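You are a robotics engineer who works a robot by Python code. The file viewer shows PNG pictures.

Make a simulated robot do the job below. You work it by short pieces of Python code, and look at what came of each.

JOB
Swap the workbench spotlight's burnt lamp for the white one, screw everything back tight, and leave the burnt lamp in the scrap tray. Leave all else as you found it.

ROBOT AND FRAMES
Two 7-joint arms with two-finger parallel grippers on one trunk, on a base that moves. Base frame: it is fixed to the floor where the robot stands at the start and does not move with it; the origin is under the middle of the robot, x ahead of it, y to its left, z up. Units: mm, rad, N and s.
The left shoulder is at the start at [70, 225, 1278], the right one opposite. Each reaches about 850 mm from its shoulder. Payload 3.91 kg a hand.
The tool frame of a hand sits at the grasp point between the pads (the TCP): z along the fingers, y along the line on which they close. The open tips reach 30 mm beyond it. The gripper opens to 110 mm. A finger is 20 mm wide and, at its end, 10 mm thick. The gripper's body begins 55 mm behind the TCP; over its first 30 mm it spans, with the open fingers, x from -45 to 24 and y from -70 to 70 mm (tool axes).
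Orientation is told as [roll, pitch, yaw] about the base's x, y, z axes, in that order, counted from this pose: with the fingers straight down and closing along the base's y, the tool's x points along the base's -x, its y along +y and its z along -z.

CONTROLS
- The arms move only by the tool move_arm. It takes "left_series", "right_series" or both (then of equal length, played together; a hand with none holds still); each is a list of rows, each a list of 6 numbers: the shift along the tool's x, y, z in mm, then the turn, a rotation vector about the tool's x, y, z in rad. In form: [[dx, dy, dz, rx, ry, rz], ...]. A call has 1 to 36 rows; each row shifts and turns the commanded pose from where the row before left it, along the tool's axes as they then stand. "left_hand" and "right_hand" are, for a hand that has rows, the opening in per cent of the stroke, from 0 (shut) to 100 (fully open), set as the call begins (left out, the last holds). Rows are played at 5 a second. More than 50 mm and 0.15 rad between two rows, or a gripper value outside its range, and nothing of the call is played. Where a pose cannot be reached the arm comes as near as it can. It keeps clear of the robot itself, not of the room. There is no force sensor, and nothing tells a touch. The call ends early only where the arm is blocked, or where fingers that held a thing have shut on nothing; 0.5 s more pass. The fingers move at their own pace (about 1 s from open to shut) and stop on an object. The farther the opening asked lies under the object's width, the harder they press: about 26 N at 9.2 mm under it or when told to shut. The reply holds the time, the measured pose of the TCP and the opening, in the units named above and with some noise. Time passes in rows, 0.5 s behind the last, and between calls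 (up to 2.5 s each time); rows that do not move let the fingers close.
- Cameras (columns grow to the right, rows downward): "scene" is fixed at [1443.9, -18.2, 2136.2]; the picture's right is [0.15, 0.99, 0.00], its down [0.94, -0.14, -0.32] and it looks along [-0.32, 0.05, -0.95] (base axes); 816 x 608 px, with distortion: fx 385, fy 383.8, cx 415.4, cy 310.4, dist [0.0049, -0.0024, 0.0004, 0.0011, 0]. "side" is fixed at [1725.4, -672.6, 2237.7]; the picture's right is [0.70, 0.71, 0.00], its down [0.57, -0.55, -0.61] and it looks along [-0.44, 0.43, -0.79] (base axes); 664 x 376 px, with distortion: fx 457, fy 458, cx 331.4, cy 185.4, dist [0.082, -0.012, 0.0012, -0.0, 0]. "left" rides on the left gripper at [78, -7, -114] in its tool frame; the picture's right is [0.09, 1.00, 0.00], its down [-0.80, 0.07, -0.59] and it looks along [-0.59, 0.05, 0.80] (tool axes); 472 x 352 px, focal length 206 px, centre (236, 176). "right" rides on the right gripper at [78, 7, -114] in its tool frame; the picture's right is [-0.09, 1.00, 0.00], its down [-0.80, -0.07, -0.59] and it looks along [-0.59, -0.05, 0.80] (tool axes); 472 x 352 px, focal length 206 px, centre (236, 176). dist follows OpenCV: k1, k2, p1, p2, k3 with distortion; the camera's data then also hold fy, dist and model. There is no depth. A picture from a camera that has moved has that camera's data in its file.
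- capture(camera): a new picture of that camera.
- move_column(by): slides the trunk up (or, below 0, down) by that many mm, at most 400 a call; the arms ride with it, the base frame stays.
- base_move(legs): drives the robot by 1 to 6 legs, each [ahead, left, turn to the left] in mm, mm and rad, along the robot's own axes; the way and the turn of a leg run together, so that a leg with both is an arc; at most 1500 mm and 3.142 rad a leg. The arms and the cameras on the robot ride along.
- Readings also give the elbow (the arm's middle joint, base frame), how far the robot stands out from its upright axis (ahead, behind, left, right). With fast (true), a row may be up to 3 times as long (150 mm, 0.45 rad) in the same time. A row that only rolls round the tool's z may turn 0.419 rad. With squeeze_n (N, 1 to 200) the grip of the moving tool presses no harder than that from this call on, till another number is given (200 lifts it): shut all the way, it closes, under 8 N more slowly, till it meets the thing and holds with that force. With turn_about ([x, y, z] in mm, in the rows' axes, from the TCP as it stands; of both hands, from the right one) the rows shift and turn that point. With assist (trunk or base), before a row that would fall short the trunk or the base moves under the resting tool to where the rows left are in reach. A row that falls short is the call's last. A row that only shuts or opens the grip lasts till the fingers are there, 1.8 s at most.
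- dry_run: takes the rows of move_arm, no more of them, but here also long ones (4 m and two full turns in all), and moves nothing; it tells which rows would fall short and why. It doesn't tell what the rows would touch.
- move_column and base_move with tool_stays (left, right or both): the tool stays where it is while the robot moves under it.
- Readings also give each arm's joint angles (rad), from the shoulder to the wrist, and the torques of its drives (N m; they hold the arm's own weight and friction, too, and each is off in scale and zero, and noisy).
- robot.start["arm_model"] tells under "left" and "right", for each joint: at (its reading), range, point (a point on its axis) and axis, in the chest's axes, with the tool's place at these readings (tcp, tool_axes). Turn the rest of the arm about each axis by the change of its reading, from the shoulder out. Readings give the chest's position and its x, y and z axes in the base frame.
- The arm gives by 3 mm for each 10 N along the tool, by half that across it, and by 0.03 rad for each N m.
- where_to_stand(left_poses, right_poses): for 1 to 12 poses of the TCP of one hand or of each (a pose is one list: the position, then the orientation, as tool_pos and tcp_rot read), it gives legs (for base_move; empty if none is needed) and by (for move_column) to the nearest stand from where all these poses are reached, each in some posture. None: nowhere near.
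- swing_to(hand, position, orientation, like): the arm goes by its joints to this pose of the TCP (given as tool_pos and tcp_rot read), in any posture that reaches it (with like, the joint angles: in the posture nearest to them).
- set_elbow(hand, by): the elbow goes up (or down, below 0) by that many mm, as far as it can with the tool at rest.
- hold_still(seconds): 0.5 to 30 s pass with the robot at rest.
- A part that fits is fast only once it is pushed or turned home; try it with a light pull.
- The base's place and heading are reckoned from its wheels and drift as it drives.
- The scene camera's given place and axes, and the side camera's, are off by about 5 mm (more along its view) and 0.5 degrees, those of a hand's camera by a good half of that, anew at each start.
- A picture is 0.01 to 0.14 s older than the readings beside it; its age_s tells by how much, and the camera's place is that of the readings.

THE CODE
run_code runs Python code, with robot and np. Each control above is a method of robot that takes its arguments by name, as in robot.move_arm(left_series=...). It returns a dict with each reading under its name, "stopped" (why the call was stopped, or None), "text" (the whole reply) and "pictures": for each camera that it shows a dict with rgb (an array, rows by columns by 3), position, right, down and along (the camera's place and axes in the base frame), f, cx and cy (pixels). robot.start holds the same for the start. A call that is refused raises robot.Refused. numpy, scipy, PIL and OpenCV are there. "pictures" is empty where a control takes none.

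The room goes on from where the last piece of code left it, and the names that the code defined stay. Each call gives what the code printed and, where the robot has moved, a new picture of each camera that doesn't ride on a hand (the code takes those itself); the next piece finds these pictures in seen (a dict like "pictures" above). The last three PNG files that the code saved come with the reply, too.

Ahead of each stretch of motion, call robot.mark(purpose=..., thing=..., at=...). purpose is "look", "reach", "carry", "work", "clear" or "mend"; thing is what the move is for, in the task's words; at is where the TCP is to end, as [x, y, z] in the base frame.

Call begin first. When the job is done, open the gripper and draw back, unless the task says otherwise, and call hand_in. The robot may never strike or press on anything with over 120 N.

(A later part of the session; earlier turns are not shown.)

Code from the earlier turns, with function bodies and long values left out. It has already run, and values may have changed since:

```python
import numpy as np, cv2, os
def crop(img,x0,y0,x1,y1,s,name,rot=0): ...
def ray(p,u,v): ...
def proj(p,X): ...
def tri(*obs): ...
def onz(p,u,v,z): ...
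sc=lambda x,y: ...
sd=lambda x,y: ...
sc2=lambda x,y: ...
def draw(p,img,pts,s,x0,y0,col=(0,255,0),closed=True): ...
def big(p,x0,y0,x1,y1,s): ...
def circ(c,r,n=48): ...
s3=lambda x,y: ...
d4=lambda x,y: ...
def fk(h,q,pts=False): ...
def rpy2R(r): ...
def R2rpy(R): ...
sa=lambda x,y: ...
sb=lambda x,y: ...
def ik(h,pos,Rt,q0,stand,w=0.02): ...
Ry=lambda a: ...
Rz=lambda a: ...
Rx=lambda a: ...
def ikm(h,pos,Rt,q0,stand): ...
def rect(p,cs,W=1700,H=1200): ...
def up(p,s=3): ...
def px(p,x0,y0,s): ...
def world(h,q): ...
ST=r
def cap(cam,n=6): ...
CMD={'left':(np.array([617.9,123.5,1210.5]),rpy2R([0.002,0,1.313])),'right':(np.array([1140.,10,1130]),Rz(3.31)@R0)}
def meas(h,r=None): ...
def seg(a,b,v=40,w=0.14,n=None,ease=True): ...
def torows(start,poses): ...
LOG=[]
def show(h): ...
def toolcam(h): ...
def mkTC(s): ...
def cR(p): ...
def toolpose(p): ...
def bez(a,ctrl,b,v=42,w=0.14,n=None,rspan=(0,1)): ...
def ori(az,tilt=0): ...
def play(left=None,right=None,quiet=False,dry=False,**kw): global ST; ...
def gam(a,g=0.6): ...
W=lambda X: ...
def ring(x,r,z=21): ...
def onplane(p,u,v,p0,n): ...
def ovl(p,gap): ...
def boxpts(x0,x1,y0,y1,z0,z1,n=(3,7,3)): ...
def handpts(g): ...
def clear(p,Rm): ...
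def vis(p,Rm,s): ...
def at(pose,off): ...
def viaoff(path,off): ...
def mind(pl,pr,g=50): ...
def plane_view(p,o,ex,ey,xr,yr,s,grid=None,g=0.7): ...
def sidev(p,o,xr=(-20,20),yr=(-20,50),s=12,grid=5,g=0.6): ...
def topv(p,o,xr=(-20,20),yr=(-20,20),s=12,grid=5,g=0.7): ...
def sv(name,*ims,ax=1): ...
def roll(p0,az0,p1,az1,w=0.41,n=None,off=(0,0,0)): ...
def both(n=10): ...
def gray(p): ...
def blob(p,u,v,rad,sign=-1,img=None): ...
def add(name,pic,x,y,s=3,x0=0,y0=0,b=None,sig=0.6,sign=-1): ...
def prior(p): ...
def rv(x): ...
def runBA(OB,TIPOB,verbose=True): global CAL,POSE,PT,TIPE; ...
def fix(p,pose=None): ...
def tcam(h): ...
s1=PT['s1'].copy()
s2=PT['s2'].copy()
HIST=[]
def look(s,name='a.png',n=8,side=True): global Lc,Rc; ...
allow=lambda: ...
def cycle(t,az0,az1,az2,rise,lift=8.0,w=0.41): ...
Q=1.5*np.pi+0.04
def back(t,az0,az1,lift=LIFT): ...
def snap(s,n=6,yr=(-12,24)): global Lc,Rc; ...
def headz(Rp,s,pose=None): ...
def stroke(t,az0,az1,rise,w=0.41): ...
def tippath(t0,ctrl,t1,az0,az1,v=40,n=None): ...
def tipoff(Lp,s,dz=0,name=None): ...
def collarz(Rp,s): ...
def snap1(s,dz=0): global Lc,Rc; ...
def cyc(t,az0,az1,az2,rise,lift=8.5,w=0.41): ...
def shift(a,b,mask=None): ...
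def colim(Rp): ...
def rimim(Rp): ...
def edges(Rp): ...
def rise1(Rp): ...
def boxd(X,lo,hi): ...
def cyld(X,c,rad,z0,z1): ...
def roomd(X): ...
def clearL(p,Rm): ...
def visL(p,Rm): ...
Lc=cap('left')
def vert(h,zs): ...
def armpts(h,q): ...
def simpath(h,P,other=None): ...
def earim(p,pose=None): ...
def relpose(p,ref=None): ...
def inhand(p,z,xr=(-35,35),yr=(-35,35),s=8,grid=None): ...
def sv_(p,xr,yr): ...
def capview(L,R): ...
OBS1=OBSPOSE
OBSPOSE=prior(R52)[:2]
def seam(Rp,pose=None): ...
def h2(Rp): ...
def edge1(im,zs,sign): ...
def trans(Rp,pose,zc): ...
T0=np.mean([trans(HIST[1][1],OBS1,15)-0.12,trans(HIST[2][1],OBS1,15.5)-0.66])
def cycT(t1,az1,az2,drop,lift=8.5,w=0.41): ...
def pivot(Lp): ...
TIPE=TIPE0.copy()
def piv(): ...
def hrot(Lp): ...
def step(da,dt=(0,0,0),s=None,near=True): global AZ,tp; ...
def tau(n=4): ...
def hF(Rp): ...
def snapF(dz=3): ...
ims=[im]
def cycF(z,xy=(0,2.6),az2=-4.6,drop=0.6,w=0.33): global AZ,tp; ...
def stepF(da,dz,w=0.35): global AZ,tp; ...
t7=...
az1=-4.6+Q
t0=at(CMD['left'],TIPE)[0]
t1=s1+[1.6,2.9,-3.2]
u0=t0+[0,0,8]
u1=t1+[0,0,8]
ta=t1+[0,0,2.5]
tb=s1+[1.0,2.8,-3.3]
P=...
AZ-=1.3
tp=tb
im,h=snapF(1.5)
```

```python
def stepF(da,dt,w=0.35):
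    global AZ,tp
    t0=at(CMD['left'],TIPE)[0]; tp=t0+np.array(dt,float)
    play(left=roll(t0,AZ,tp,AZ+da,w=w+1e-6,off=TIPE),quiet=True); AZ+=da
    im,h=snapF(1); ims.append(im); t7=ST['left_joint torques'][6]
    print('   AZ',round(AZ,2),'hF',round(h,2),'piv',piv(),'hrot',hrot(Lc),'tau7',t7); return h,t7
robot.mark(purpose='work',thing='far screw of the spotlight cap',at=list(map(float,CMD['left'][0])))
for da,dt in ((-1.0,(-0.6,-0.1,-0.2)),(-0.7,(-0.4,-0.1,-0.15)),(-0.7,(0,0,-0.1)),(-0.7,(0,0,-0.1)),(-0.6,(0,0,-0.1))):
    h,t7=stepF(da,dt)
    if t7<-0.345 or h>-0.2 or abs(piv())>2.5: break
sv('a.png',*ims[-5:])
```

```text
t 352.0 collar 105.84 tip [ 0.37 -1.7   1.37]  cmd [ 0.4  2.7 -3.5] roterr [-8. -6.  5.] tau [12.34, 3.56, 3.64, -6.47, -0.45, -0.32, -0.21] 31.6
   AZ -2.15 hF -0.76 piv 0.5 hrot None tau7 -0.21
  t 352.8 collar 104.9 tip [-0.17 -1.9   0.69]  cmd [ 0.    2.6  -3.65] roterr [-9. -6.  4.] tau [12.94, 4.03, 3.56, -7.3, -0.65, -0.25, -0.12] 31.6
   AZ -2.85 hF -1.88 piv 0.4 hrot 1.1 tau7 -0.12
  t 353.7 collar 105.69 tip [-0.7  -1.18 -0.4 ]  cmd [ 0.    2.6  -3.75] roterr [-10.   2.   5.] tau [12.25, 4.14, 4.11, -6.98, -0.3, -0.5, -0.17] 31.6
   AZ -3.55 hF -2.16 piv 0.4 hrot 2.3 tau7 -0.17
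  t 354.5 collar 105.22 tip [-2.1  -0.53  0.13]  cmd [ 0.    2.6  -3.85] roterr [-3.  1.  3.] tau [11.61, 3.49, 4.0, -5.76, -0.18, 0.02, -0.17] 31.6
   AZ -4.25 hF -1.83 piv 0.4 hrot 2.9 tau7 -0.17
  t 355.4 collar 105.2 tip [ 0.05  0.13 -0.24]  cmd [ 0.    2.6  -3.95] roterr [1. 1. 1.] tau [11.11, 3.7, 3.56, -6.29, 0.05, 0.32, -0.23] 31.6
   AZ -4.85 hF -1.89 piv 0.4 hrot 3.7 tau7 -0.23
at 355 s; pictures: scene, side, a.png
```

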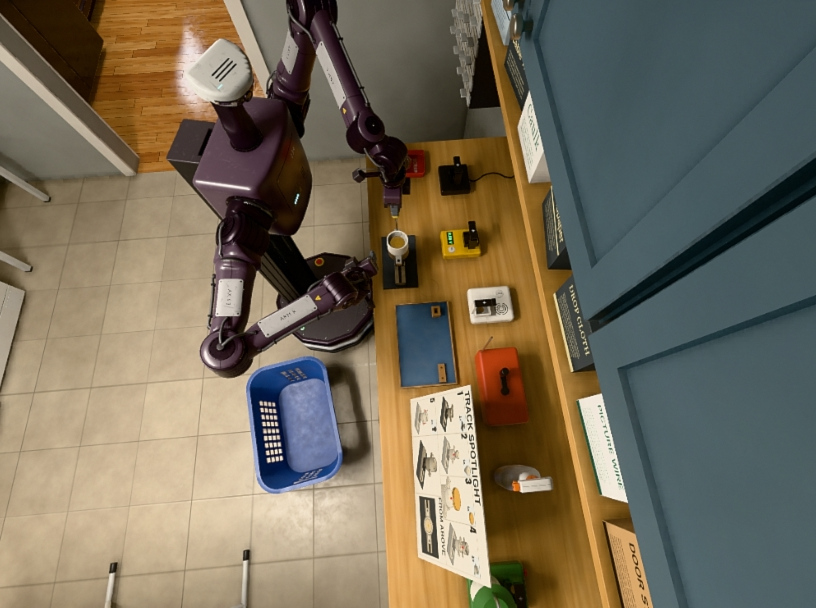

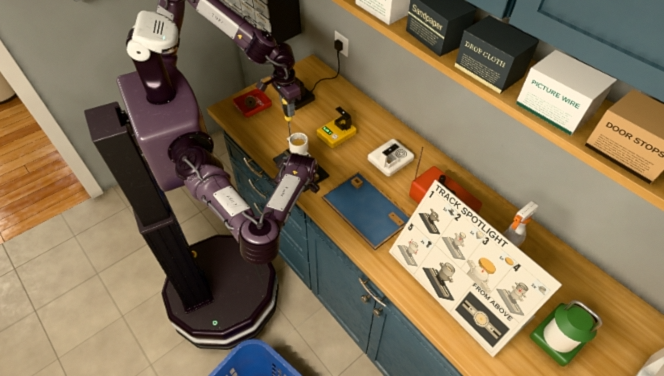

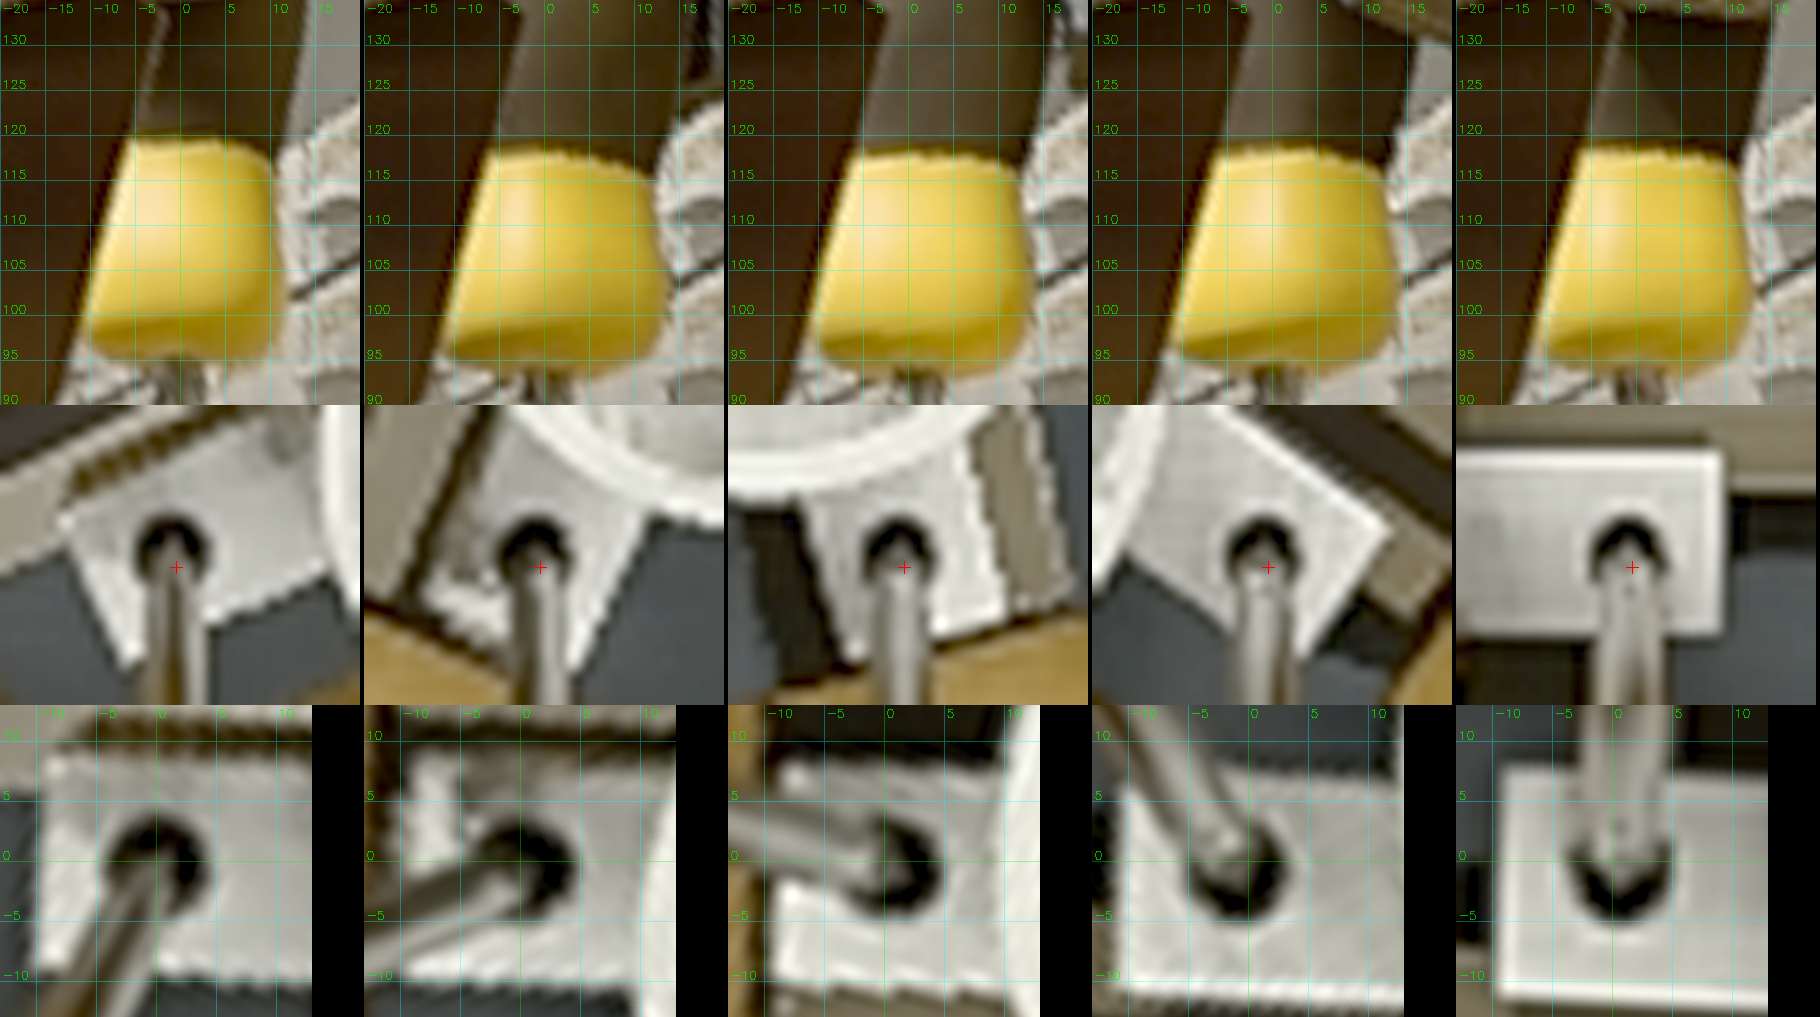

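```python
D=[(-0.7,.57,.31),(-4.6,-1.17,-.19),(-4.6,-1.17,-.19),(-1.15,1.45,-.3),(-2.15,.37,-1.7),(-2.85,-.17,-1.9),(-3.55,-.7,-1.18),(-4.25,-2.1,-.53),(-4.85,.05,.13)]
A=np.array([[1,np.exp(1j*a)] for a,_,_ in D]); b=np.array([x+1j*y for _,x,y in D]); print(np.linalg.lstsq(A,b,rcond=None)[0])
t0=at(CMD['left'],TIPE)[0]; t1=s1+[1.3,3.0,-4.0]; az1=AZ+Q
u0=t0+[0,0,8.5]; u1=t1+[0,0,8.5]; ta=t1+[0,0,1.5]; tb=s1+[0.9,2.8,-4.2]
P=roll(t0,AZ,u0,AZ,n=2,off=TIPE)+roll(u0,AZ,u1,az1,off=TIPE)+roll(u1,az1,ta,az1,n=3,off=TIPE)+roll(ta,az1,tb,az1-0.7,w=0.25,off=TIPE)
robot.mark(purpose='work',thing='far screw of the spotlight cap',at=list(map(float,P[-1][0])))
play(left=P,quiet=True); AZ=az1-0.7; tp=tb
im,h=snapF(1.0); ims.append(im); print(h,piv(),hrot(Lc))
sv('a.png',*ims[-3:])
```

```text
[-0.03-0.49j  0.49+1.08j]
  t 359.8 collar 105.88 tip [0.7  0.81 0.26]  cmd [ 0.9  2.8 -4.2] roterr [ 1. -3. -2.] tau [11.69, 3.47, 4.98, -5.04, -0.18, -0.08, -0.29] 31.6
-1.0225881184380796 0.4 None
at 360 s; pictures: scene, side, a.png
```

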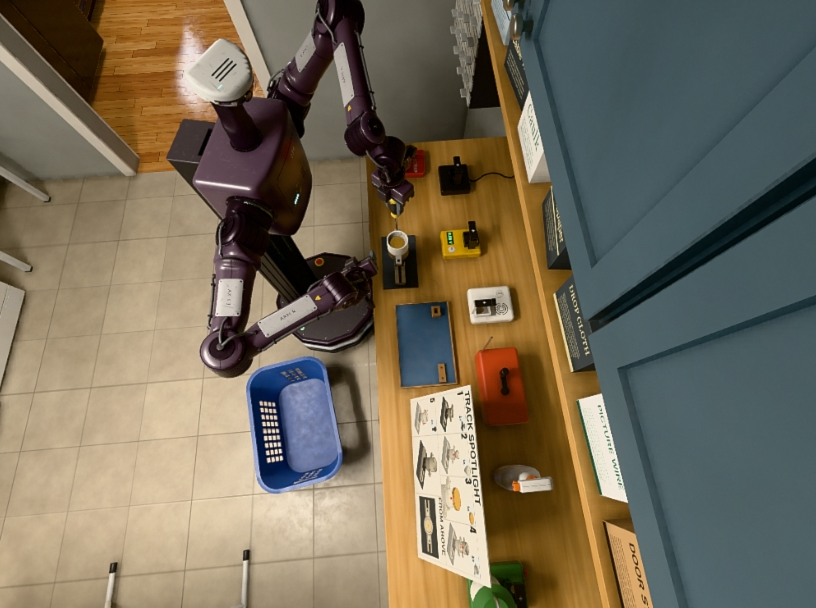

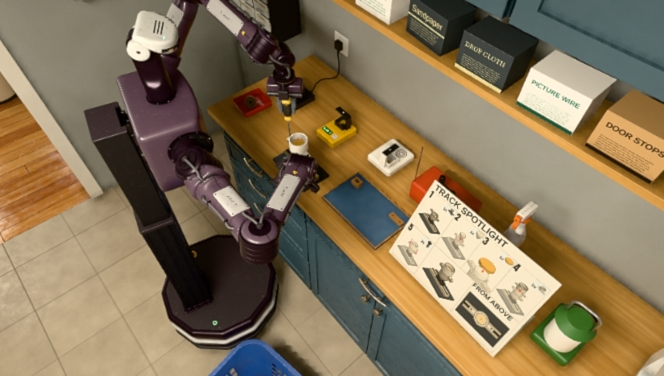

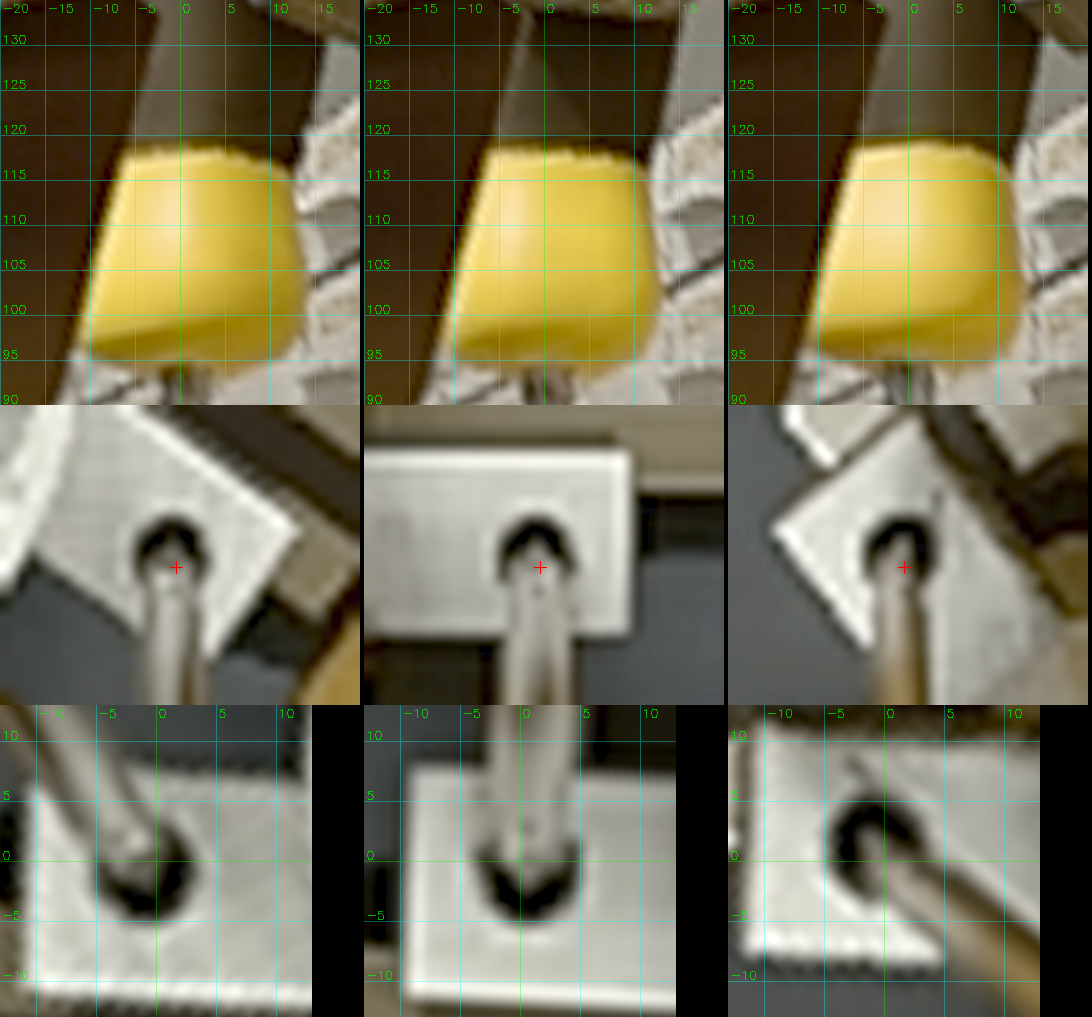

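```python
def xyF(az):
    z=(0.1+2.6j)+np.exp(1j*az)*(0.42+0.92j); return np.array([z.real,z.imag])
def goF(da,dz):
    t0=at(CMD['left'],TIPE)[0]-s1; return stepF(da,[*(xyF(AZ+da)-t0[:2]),dz],w=0.3)
robot.mark(purpose='work',thing='far screw of the spotlight cap',at=list(map(float,CMD['left'][0])))
n0=len(ims)
for i in range(5):
    h,t7=goF(-0.55,-0.1)
    if t7<-0.345 or h>-0.5 or abs(piv())>2.5: break
sv('a.png',*ims[-5:])
```

```text
t 360.6 collar 105.69 tip [ 1.64 -1.53  0.47]  cmd [ 1.09  2.4  -4.3 ] roterr [-5. -1.  2.] tau [11.48, 2.64, 4.0, -5.45, -0.09, 0.08, -0.25] 31.6
   AZ -1.35 hF -1.14 piv 0.4 hrot None tau7 -0.25
  t 361.3 collar 105.06 tip [ 0.36 -1.13  0.37]  cmd [ 0.84  1.91 -4.4 ] roterr [-2.  5.  2.] tau [11.36, 3.76, 4.37, -6.13, 0.04, -0.24, -0.29] 31.6
   AZ -1.9 hF -2.05 piv 0.4 hrot None tau7 -0.29
  t 362.0 collar 104.75 tip [ 0.61 -1.56 -0.65]  cmd [ 0.37  1.62 -4.5 ] roterr [-1. -1. -2.] tau [11.86, 4.34, 3.38, -5.67, -0.15, 0.08, -0.25] 31.6
   AZ -2.45 hF -2.19 piv 0.5 hrot None tau7 -0.25
  t 362.9 collar 104.63 tip [-1.17 -1.33  0.29]  cmd [-0.18  1.63 -4.6 ] roterr [-4. -3.  1.] tau [10.82, 3.1, 3.37, -5.42, -0.29, -0.07, -0.2] 31.6
   AZ -3.0 hF -2.59 piv 0.4 hrot 1.5 tau7 -0.2
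  t 363.6 collar 104.83 tip [-1.66 -0.98 -0.43]  cmd [-0.65  1.92 -4.7 ] roterr [-6. -3. -0.] tau [10.44, 3.69, 3.36, -5.41, -0.3, -0.2, -0.3] 31.6
   AZ -3.55 hF -2.96 piv 0.4 hrot 2.3 tau7 -0.3
at 364 s; pictures: scene, side, a.png
```

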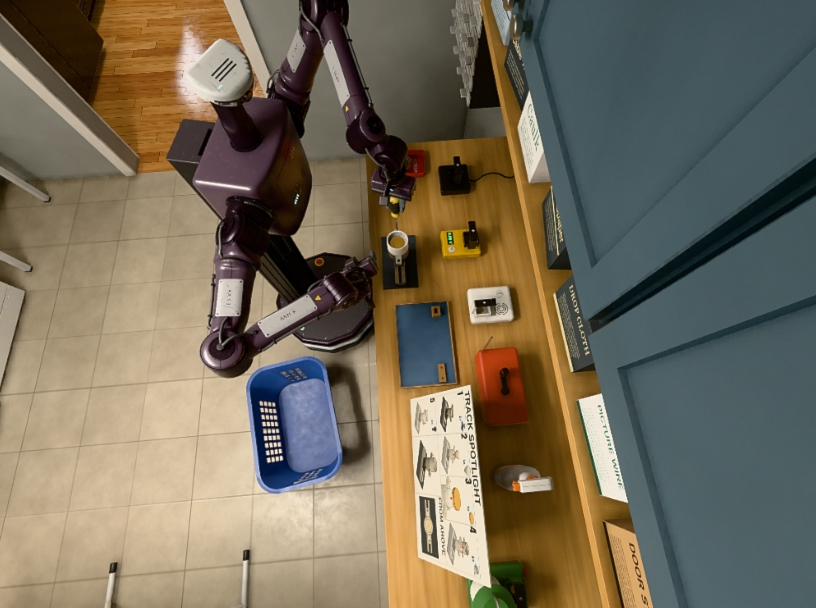

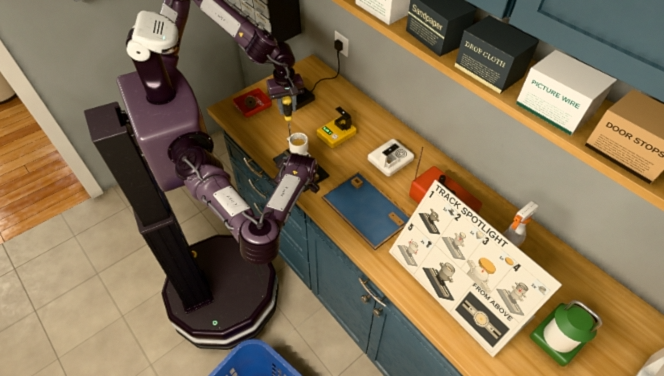

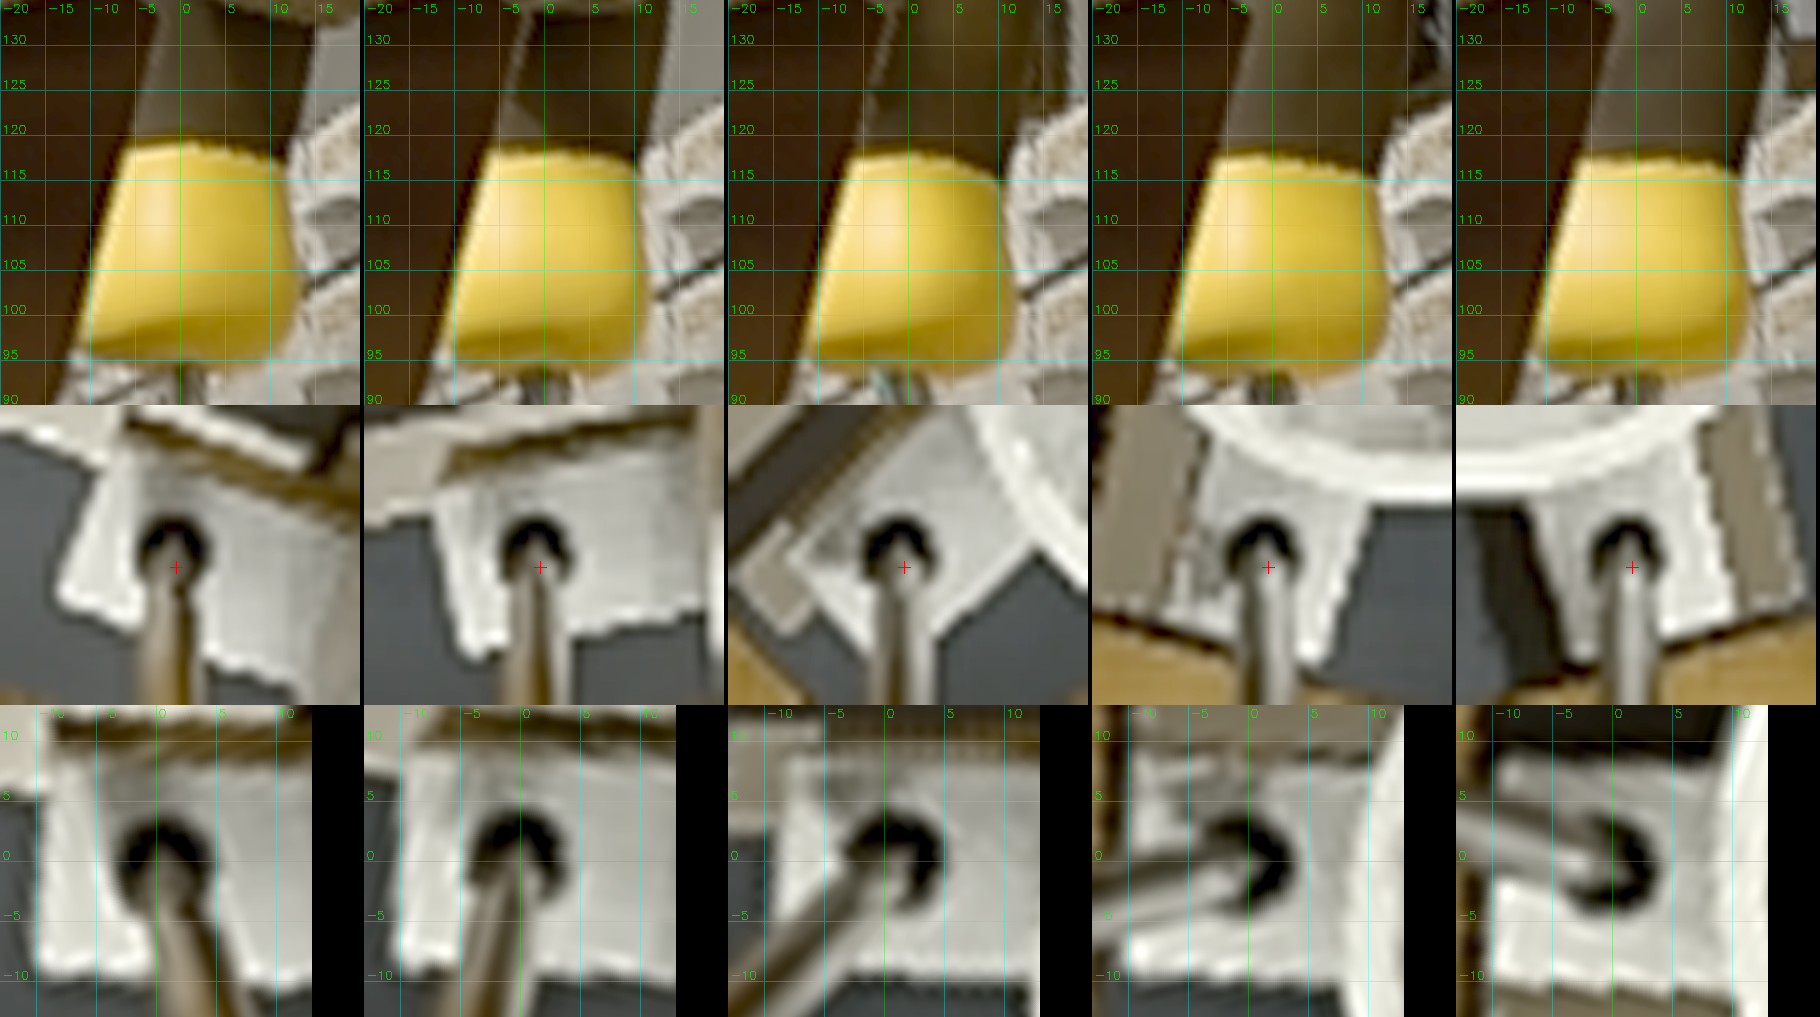

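```python
robot.mark(purpose='work',thing='far screw of the spotlight cap',at=list(map(float,CMD['left'][0])))
for i in range(3):
    h,t7=goF(-0.45,-0.06)
    if t7<-0.37 or h>-1.5 or abs(piv())>2.5: break
print([ (k,v) for k,v in ST.items() if 'allow' in k], ST['left_joint angles'])
sv('a.png',*ims[-5:])
```

```text
t 364.4 collar 104.7 tip [-1.71 -0.19 -0.65]  cmd [-0.87  2.31 -4.76] roterr [-3.  2.  5.] tau [10.5, 3.56, 3.58, -5.64, 0.02, 0.02, -0.35] 31.6
   AZ -4.0 hF -2.48 piv 0.4 hrot 2.7 tau7 -0.35
  t 365.2 collar 104.74 tip [-1.66  0.15 -0.72]  cmd [-0.9   2.76 -4.82] roterr [-1. -4.  6.] tau [10.34, 2.51, 3.61, -6.13, -0.08, 0.08, -0.45] 31.6
   AZ -4.45 hF -2.38 piv 0.4 hrot 3.2 tau7 -0.45
[("left joints allow a turn about the tool's z of", [0.873, -5.585])] [2.627, 0.093, -2.187, 1.812, -0.81, 0.908, -2.433]
at 365 s; pictures: scene, side, a.png
```

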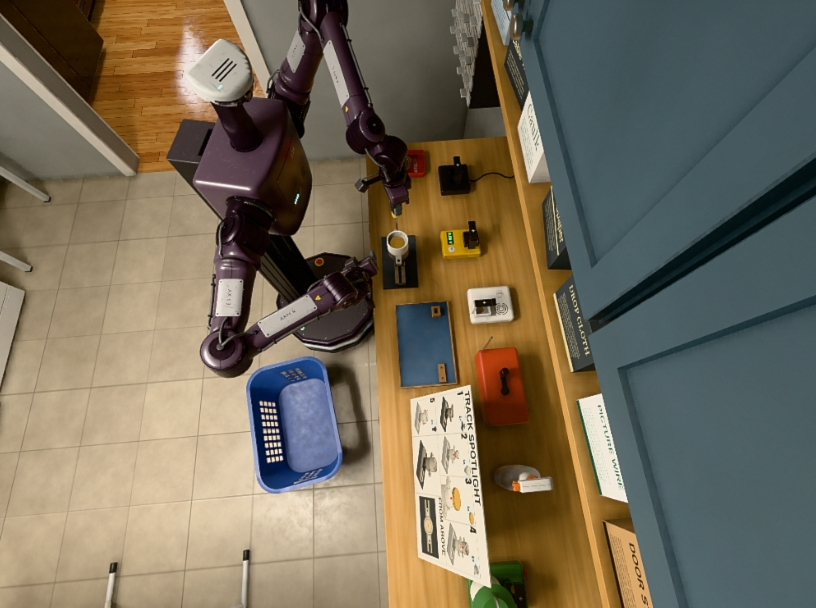

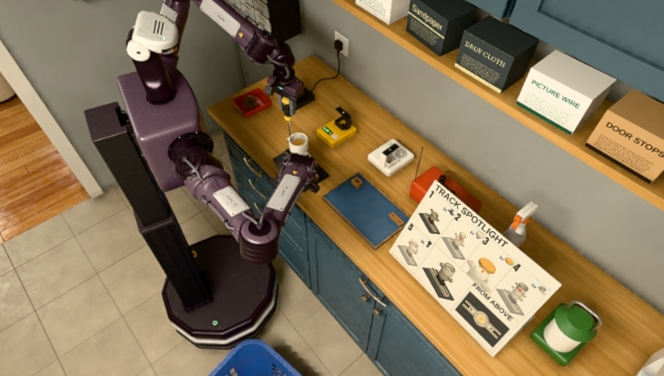

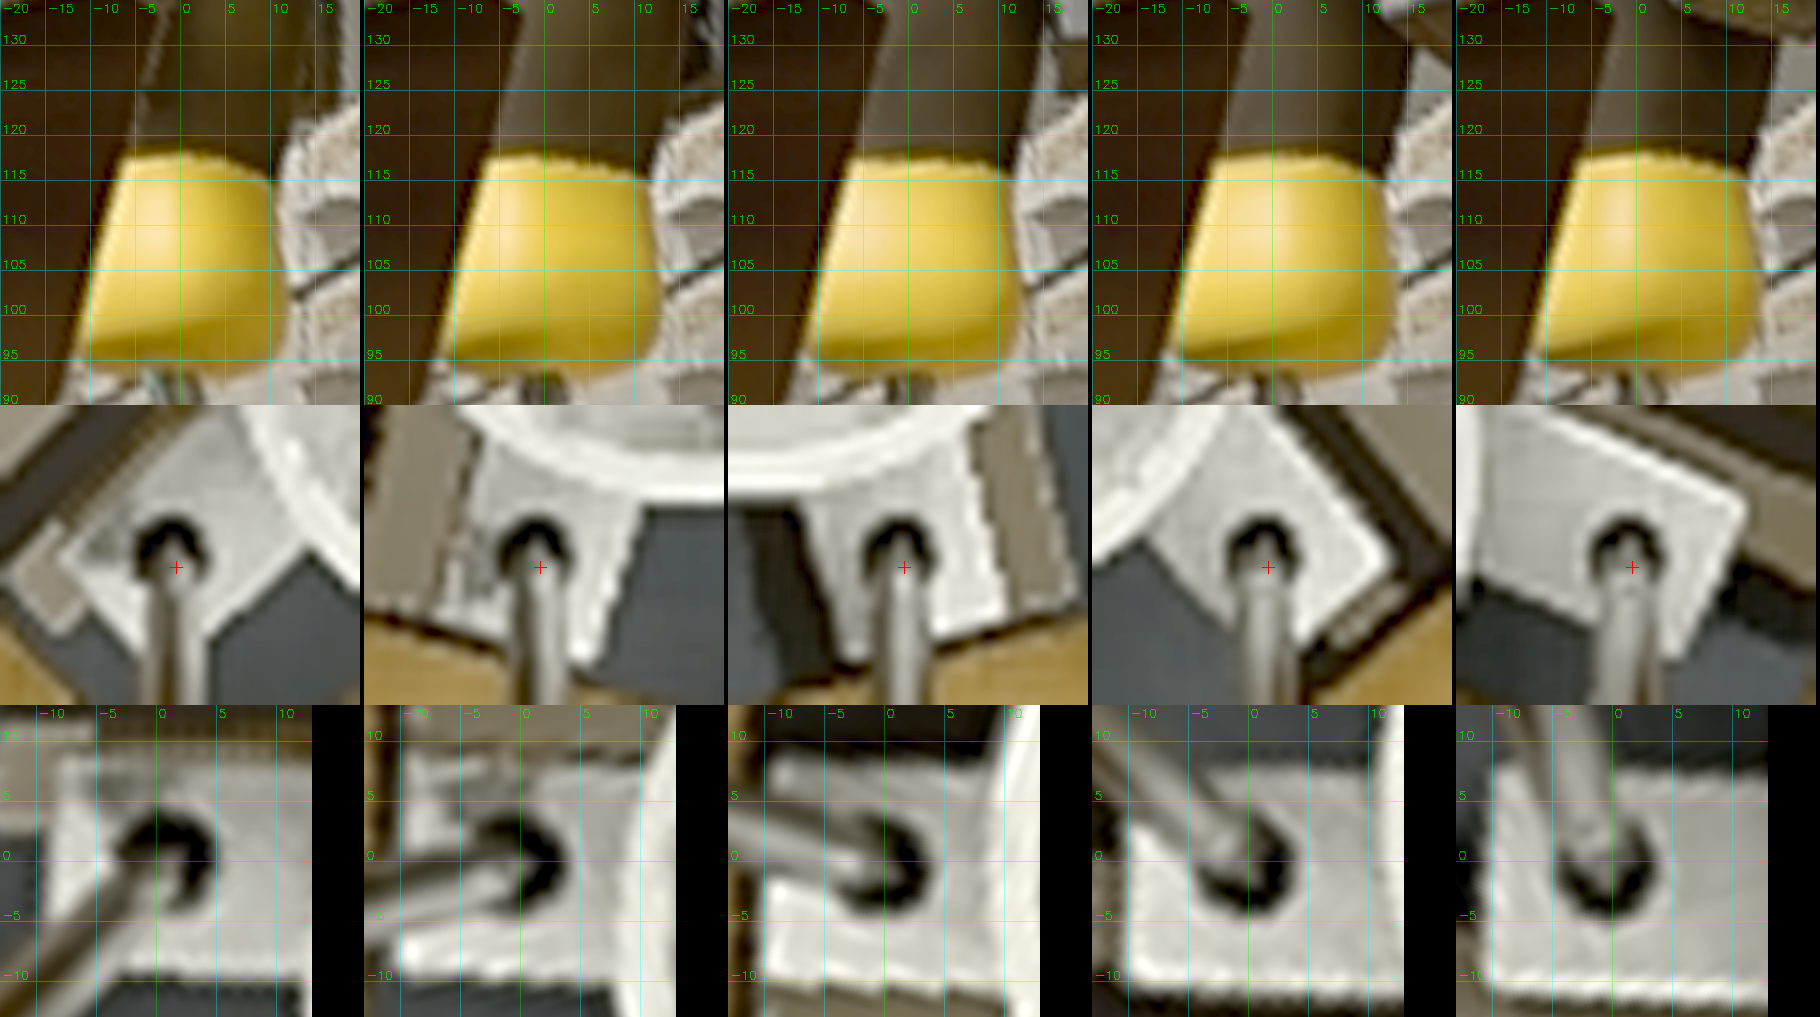

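```python
robot.mark(purpose='work',thing='far screw of the spotlight cap',at=list(map(float,CMD['left'][0])))
n0=len(HIST)-1
for da in (-0.28,-0.18):
    h,t7=goF(da,-0.15)
    if h>-1.5 or abs(piv()-0.4)>1.0 or hrot(Lc)<1.5 or abs(ST['left_finger_gap']-31.6)>.4: break
print([ (k,v) for k,v in ST.items() if 'allow' in k], ST['left_joint angles'])
sv('a.png',*ims[-4:])
sv('b.png',*[gam(big(L,205,140,275,200,6),.8) for L,R in HIST[n0:]])
```

```text
t 365.8 collar 104.44 tip [-1.96  0.54 -0.98]  cmd [-0.81  3.03 -4.97] roterr [-3. -3. 12.] tau [10.81, 2.88, 3.5, -5.47, -0.06, 0.23, -0.66] 31.6
   AZ -4.73 hF -2.47 piv 0.4 hrot 3.5 tau7 -0.66
  t 366.5 collar 104.55 tip [-1.02  0.41 -0.9 ]  cmd [-0.72  3.19 -5.12] roterr [ 1. -6. 13.] tau [10.86, 2.47, 3.57, -5.65, 0.15, 0.09, -0.7] 31.6
   AZ -4.91 hF -2.39 piv 0.4 hrot 3.6 tau7 -0.7
[("left joints allow a turn about the tool's z of", [0.524, -6.109])] [2.683, 0.061, -2.25, 1.826, -0.689, 0.93, -2.824]
at 366 s; pictures: scene, side, a.png, b.png
```

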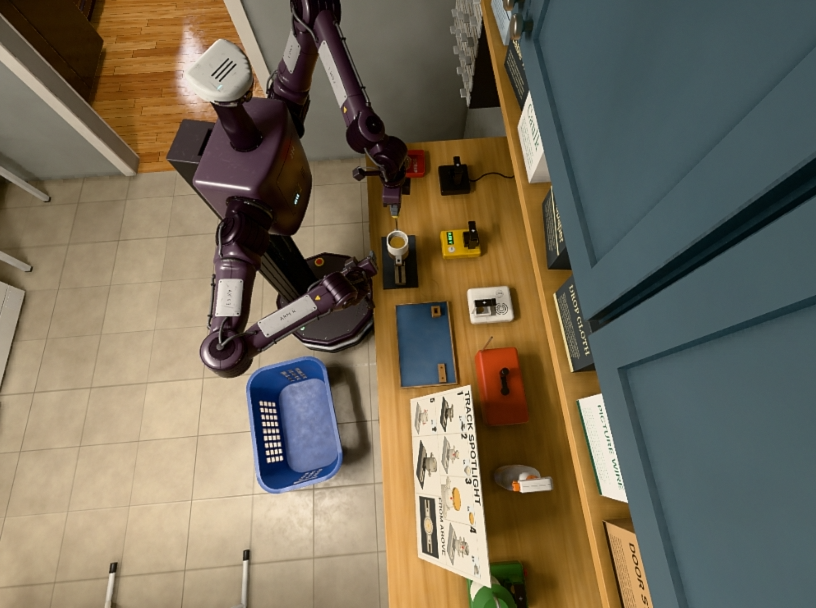

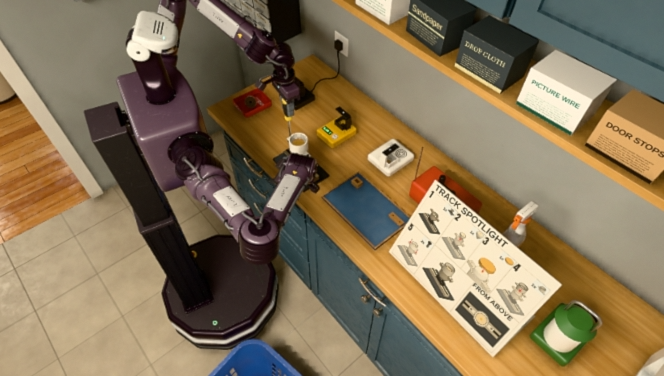

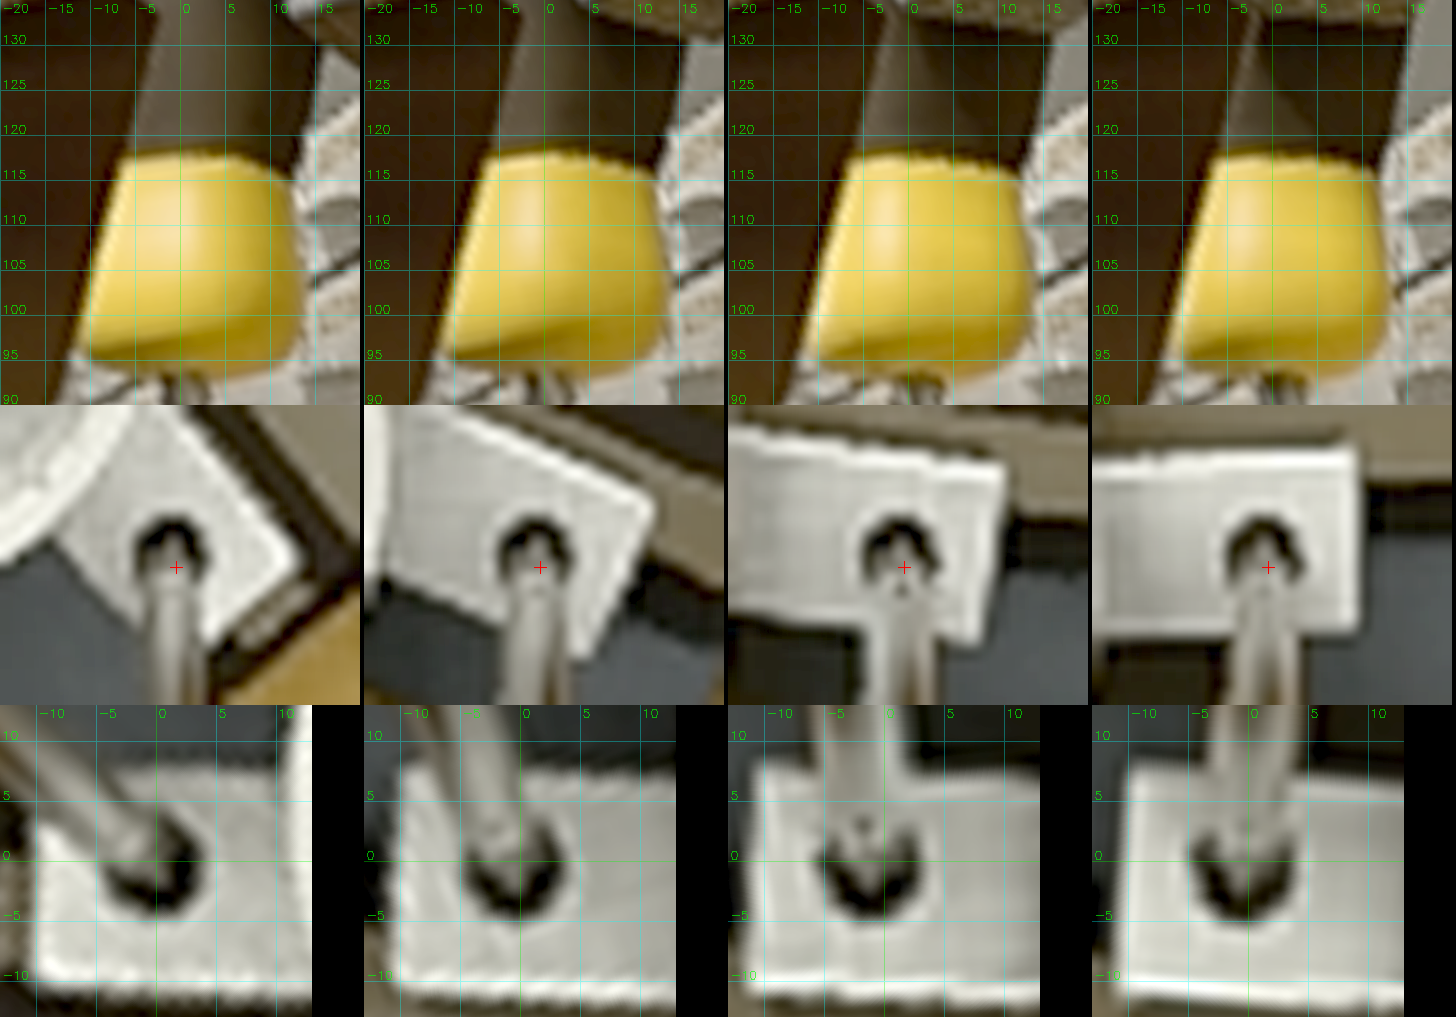

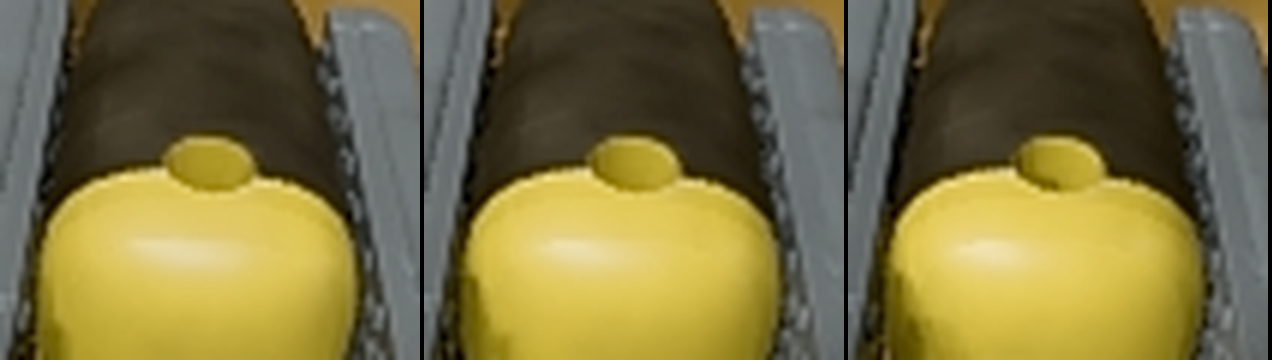

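```python
robot.mark(purpose='work',thing='far screw of the spotlight cap',at=list(map(float,CMD['left'][0])))
h,t7=goF(-0.2,-0.1)
print([ (k,v) for k,v in ST.items() if 'allow' in k], ST['left_joint angles'])
sv('a.png',*ims[-4:])
sv('b.png',*[gam(big(L,205,140,275,200,6),.8) for L,R in HIST[n0:]])
```

```text
t 367.1 collar 104.47 tip [-0.65  1.2  -0.71]  cmd [-0.59  3.34 -5.22] roterr [-3. -4. 21.] tau [10.66, 4.09, 3.25, -5.35, 0.3, 0.06, -0.84] 31.6
   AZ -5.11 hF -2.51 piv 0.4 hrot 3.7 tau7 -0.84
[("left joints allow a turn about the tool's z of", [0.175, -6.283])] [2.702, 0.045, -2.279, 1.826, -0.635, 0.946, -2.99]
at 367 s; pictures: scene, side, a.png, b.png
```

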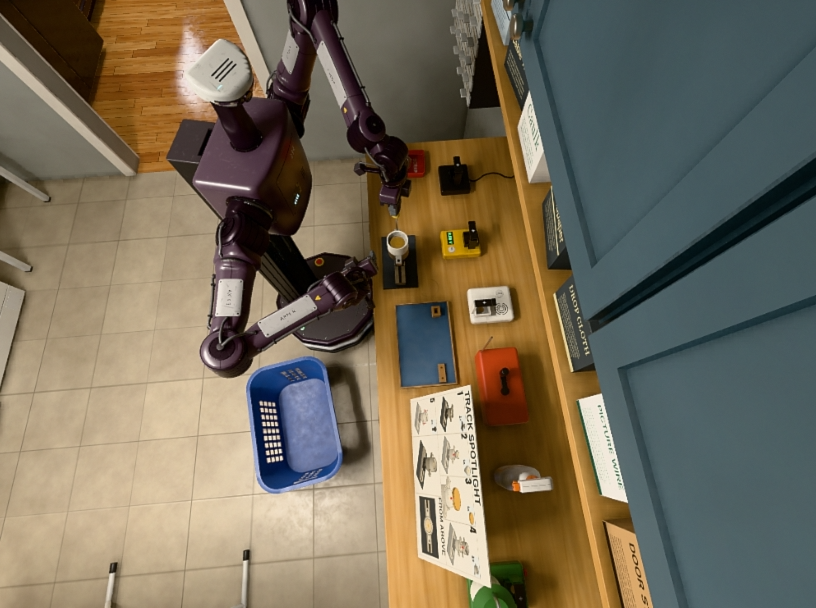

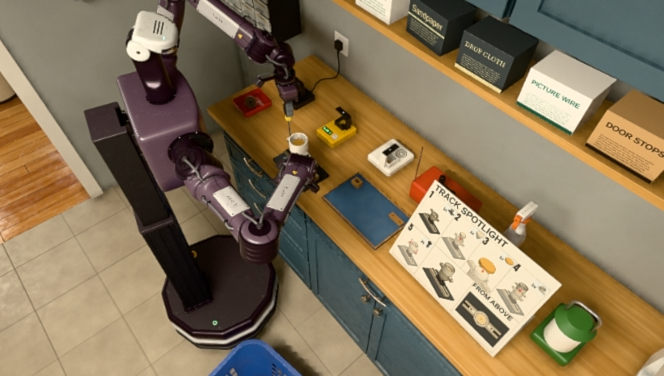

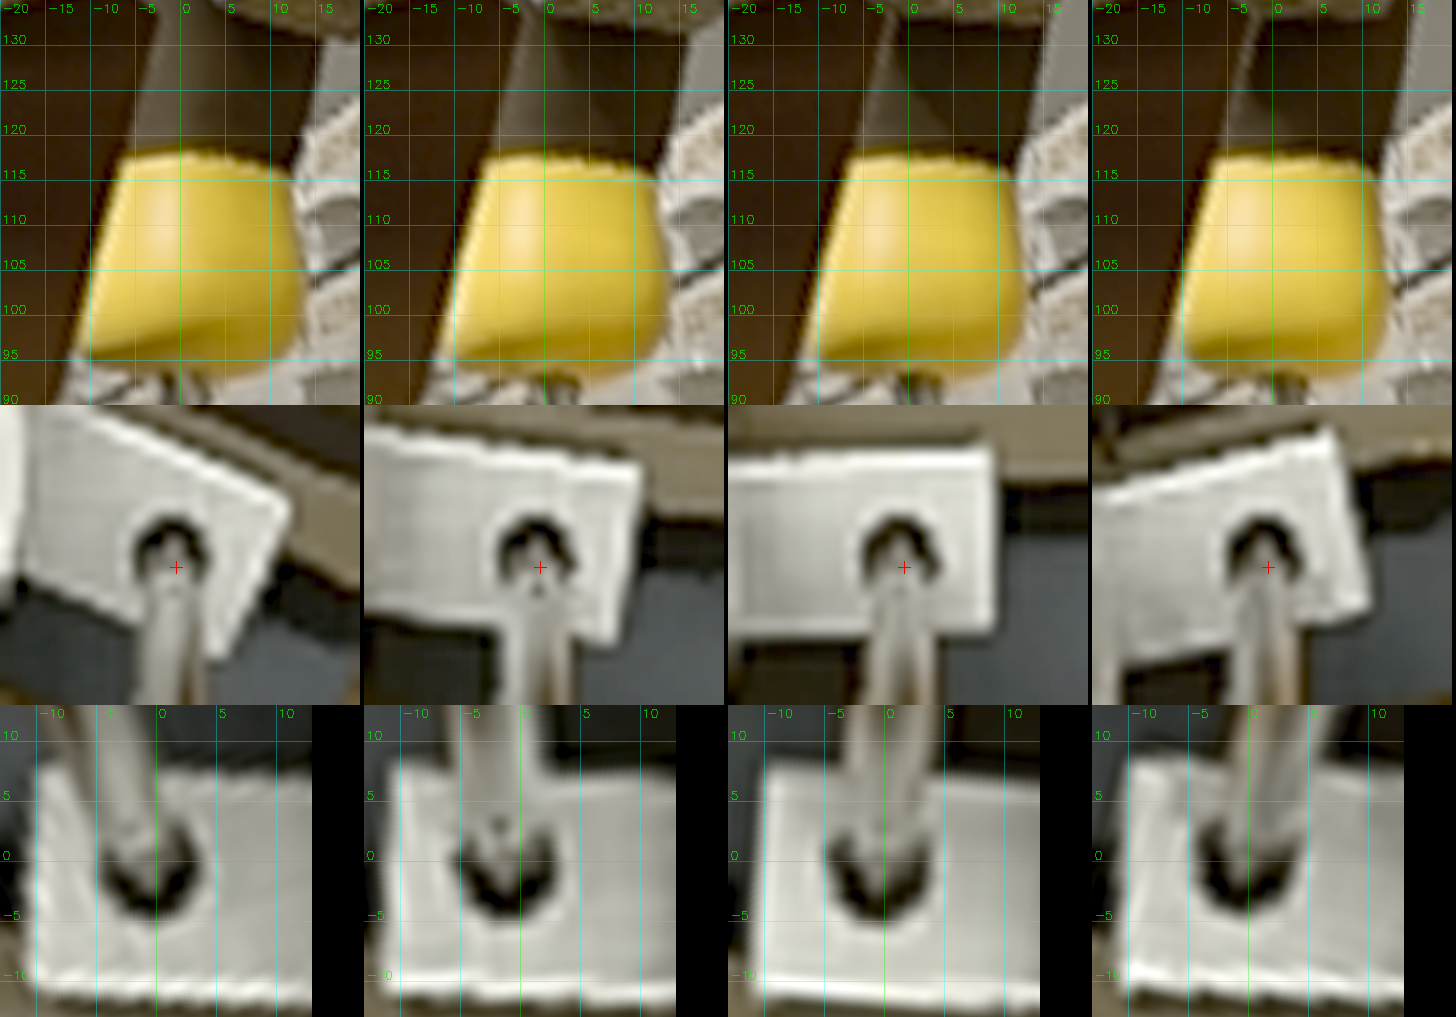

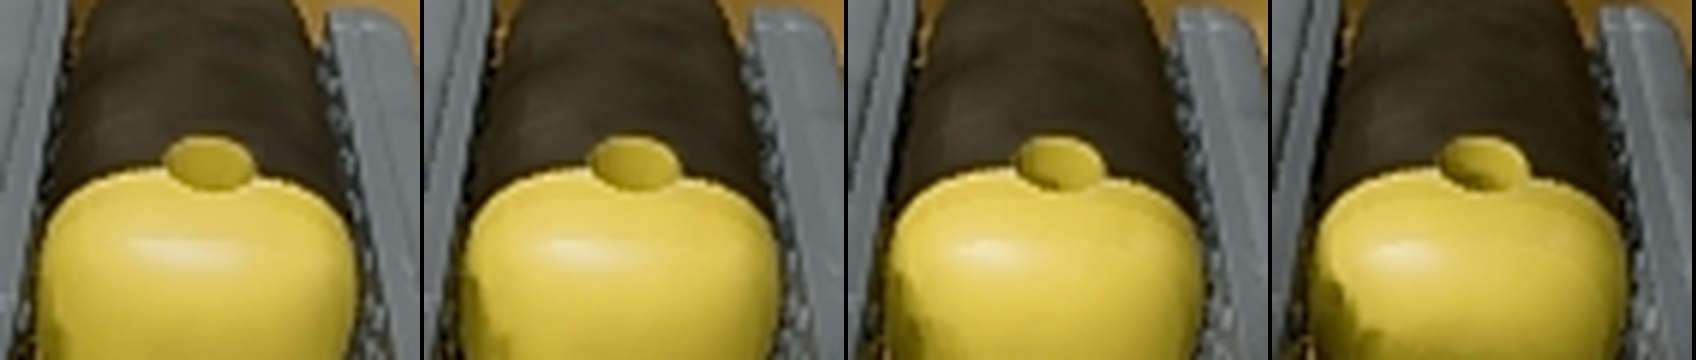

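```python
print(OBS1[0],OBSPOSE[0],T0)
for L,R in HIST[:8]:
    try: hh=round(trans(R,OBS1,15)-T0,2)
    except Exception as e: hh=None
    print(L['st']['clock'],L['st']['left_tcp_rot'][2],L['st']['left_finger_gap'],hrot(L),hh)
print([(s['clock'],s['left_finger_gap']) for c,s in LOG if s['clock']<145][::2])
Rn=cap('right',16)
old=[v for k,v in globals().items() if isinstance(v,dict) and v.get('hand')=='right' and 'st' in v and 28<v['st']['clock']<34]
print([o['st']['clock'] for o in old])
ii=[sidev(fix(o,OBS1),s2,(-8,13),(-11,6),22,None,.5) for o in old[:3]]+[sidev(fix(Rn,OBSPOSE),s2,(-8,13),(-11,6),22,None,.5)]
sv('a.png',*ii)
```

```text
[ 889.41 -107.53 1050.37] [ 889.03 -105.66 1051.13] -22.629634943197175
32.7 1.33 33.2 10.2 2.86
34.8 3.135 33.2 8.8 0.1
37.5 1.101 33.2 10.5 0.68
41.0 2.634 33.2 9.2 0.97
47.1 2.527 33.2 8.9 0.58
53.3 2.535 33.1 8.9 -0.57
59.3 2.533 33.1 8.7 -0.72
65.4 2.533 33.1 8.7 -0.76
[(14.2, 110.0), (16.0, 110.0), (22.0, 60.6), (29.3, 33.2), (32.7, 33.2), (37.5, 33.2), (47.1, 33.2), (59.3, 33.1), (71.6, 33.1), (83.9, 33.1), (90.4, 33.1), (102.6, 33.1), (114.9, 33.1), (127.1, 33.1), (139.2, 33.1), (143.9, 33.1)]
[29.3, 31.5]
at 367 s; pictures: a.png
```

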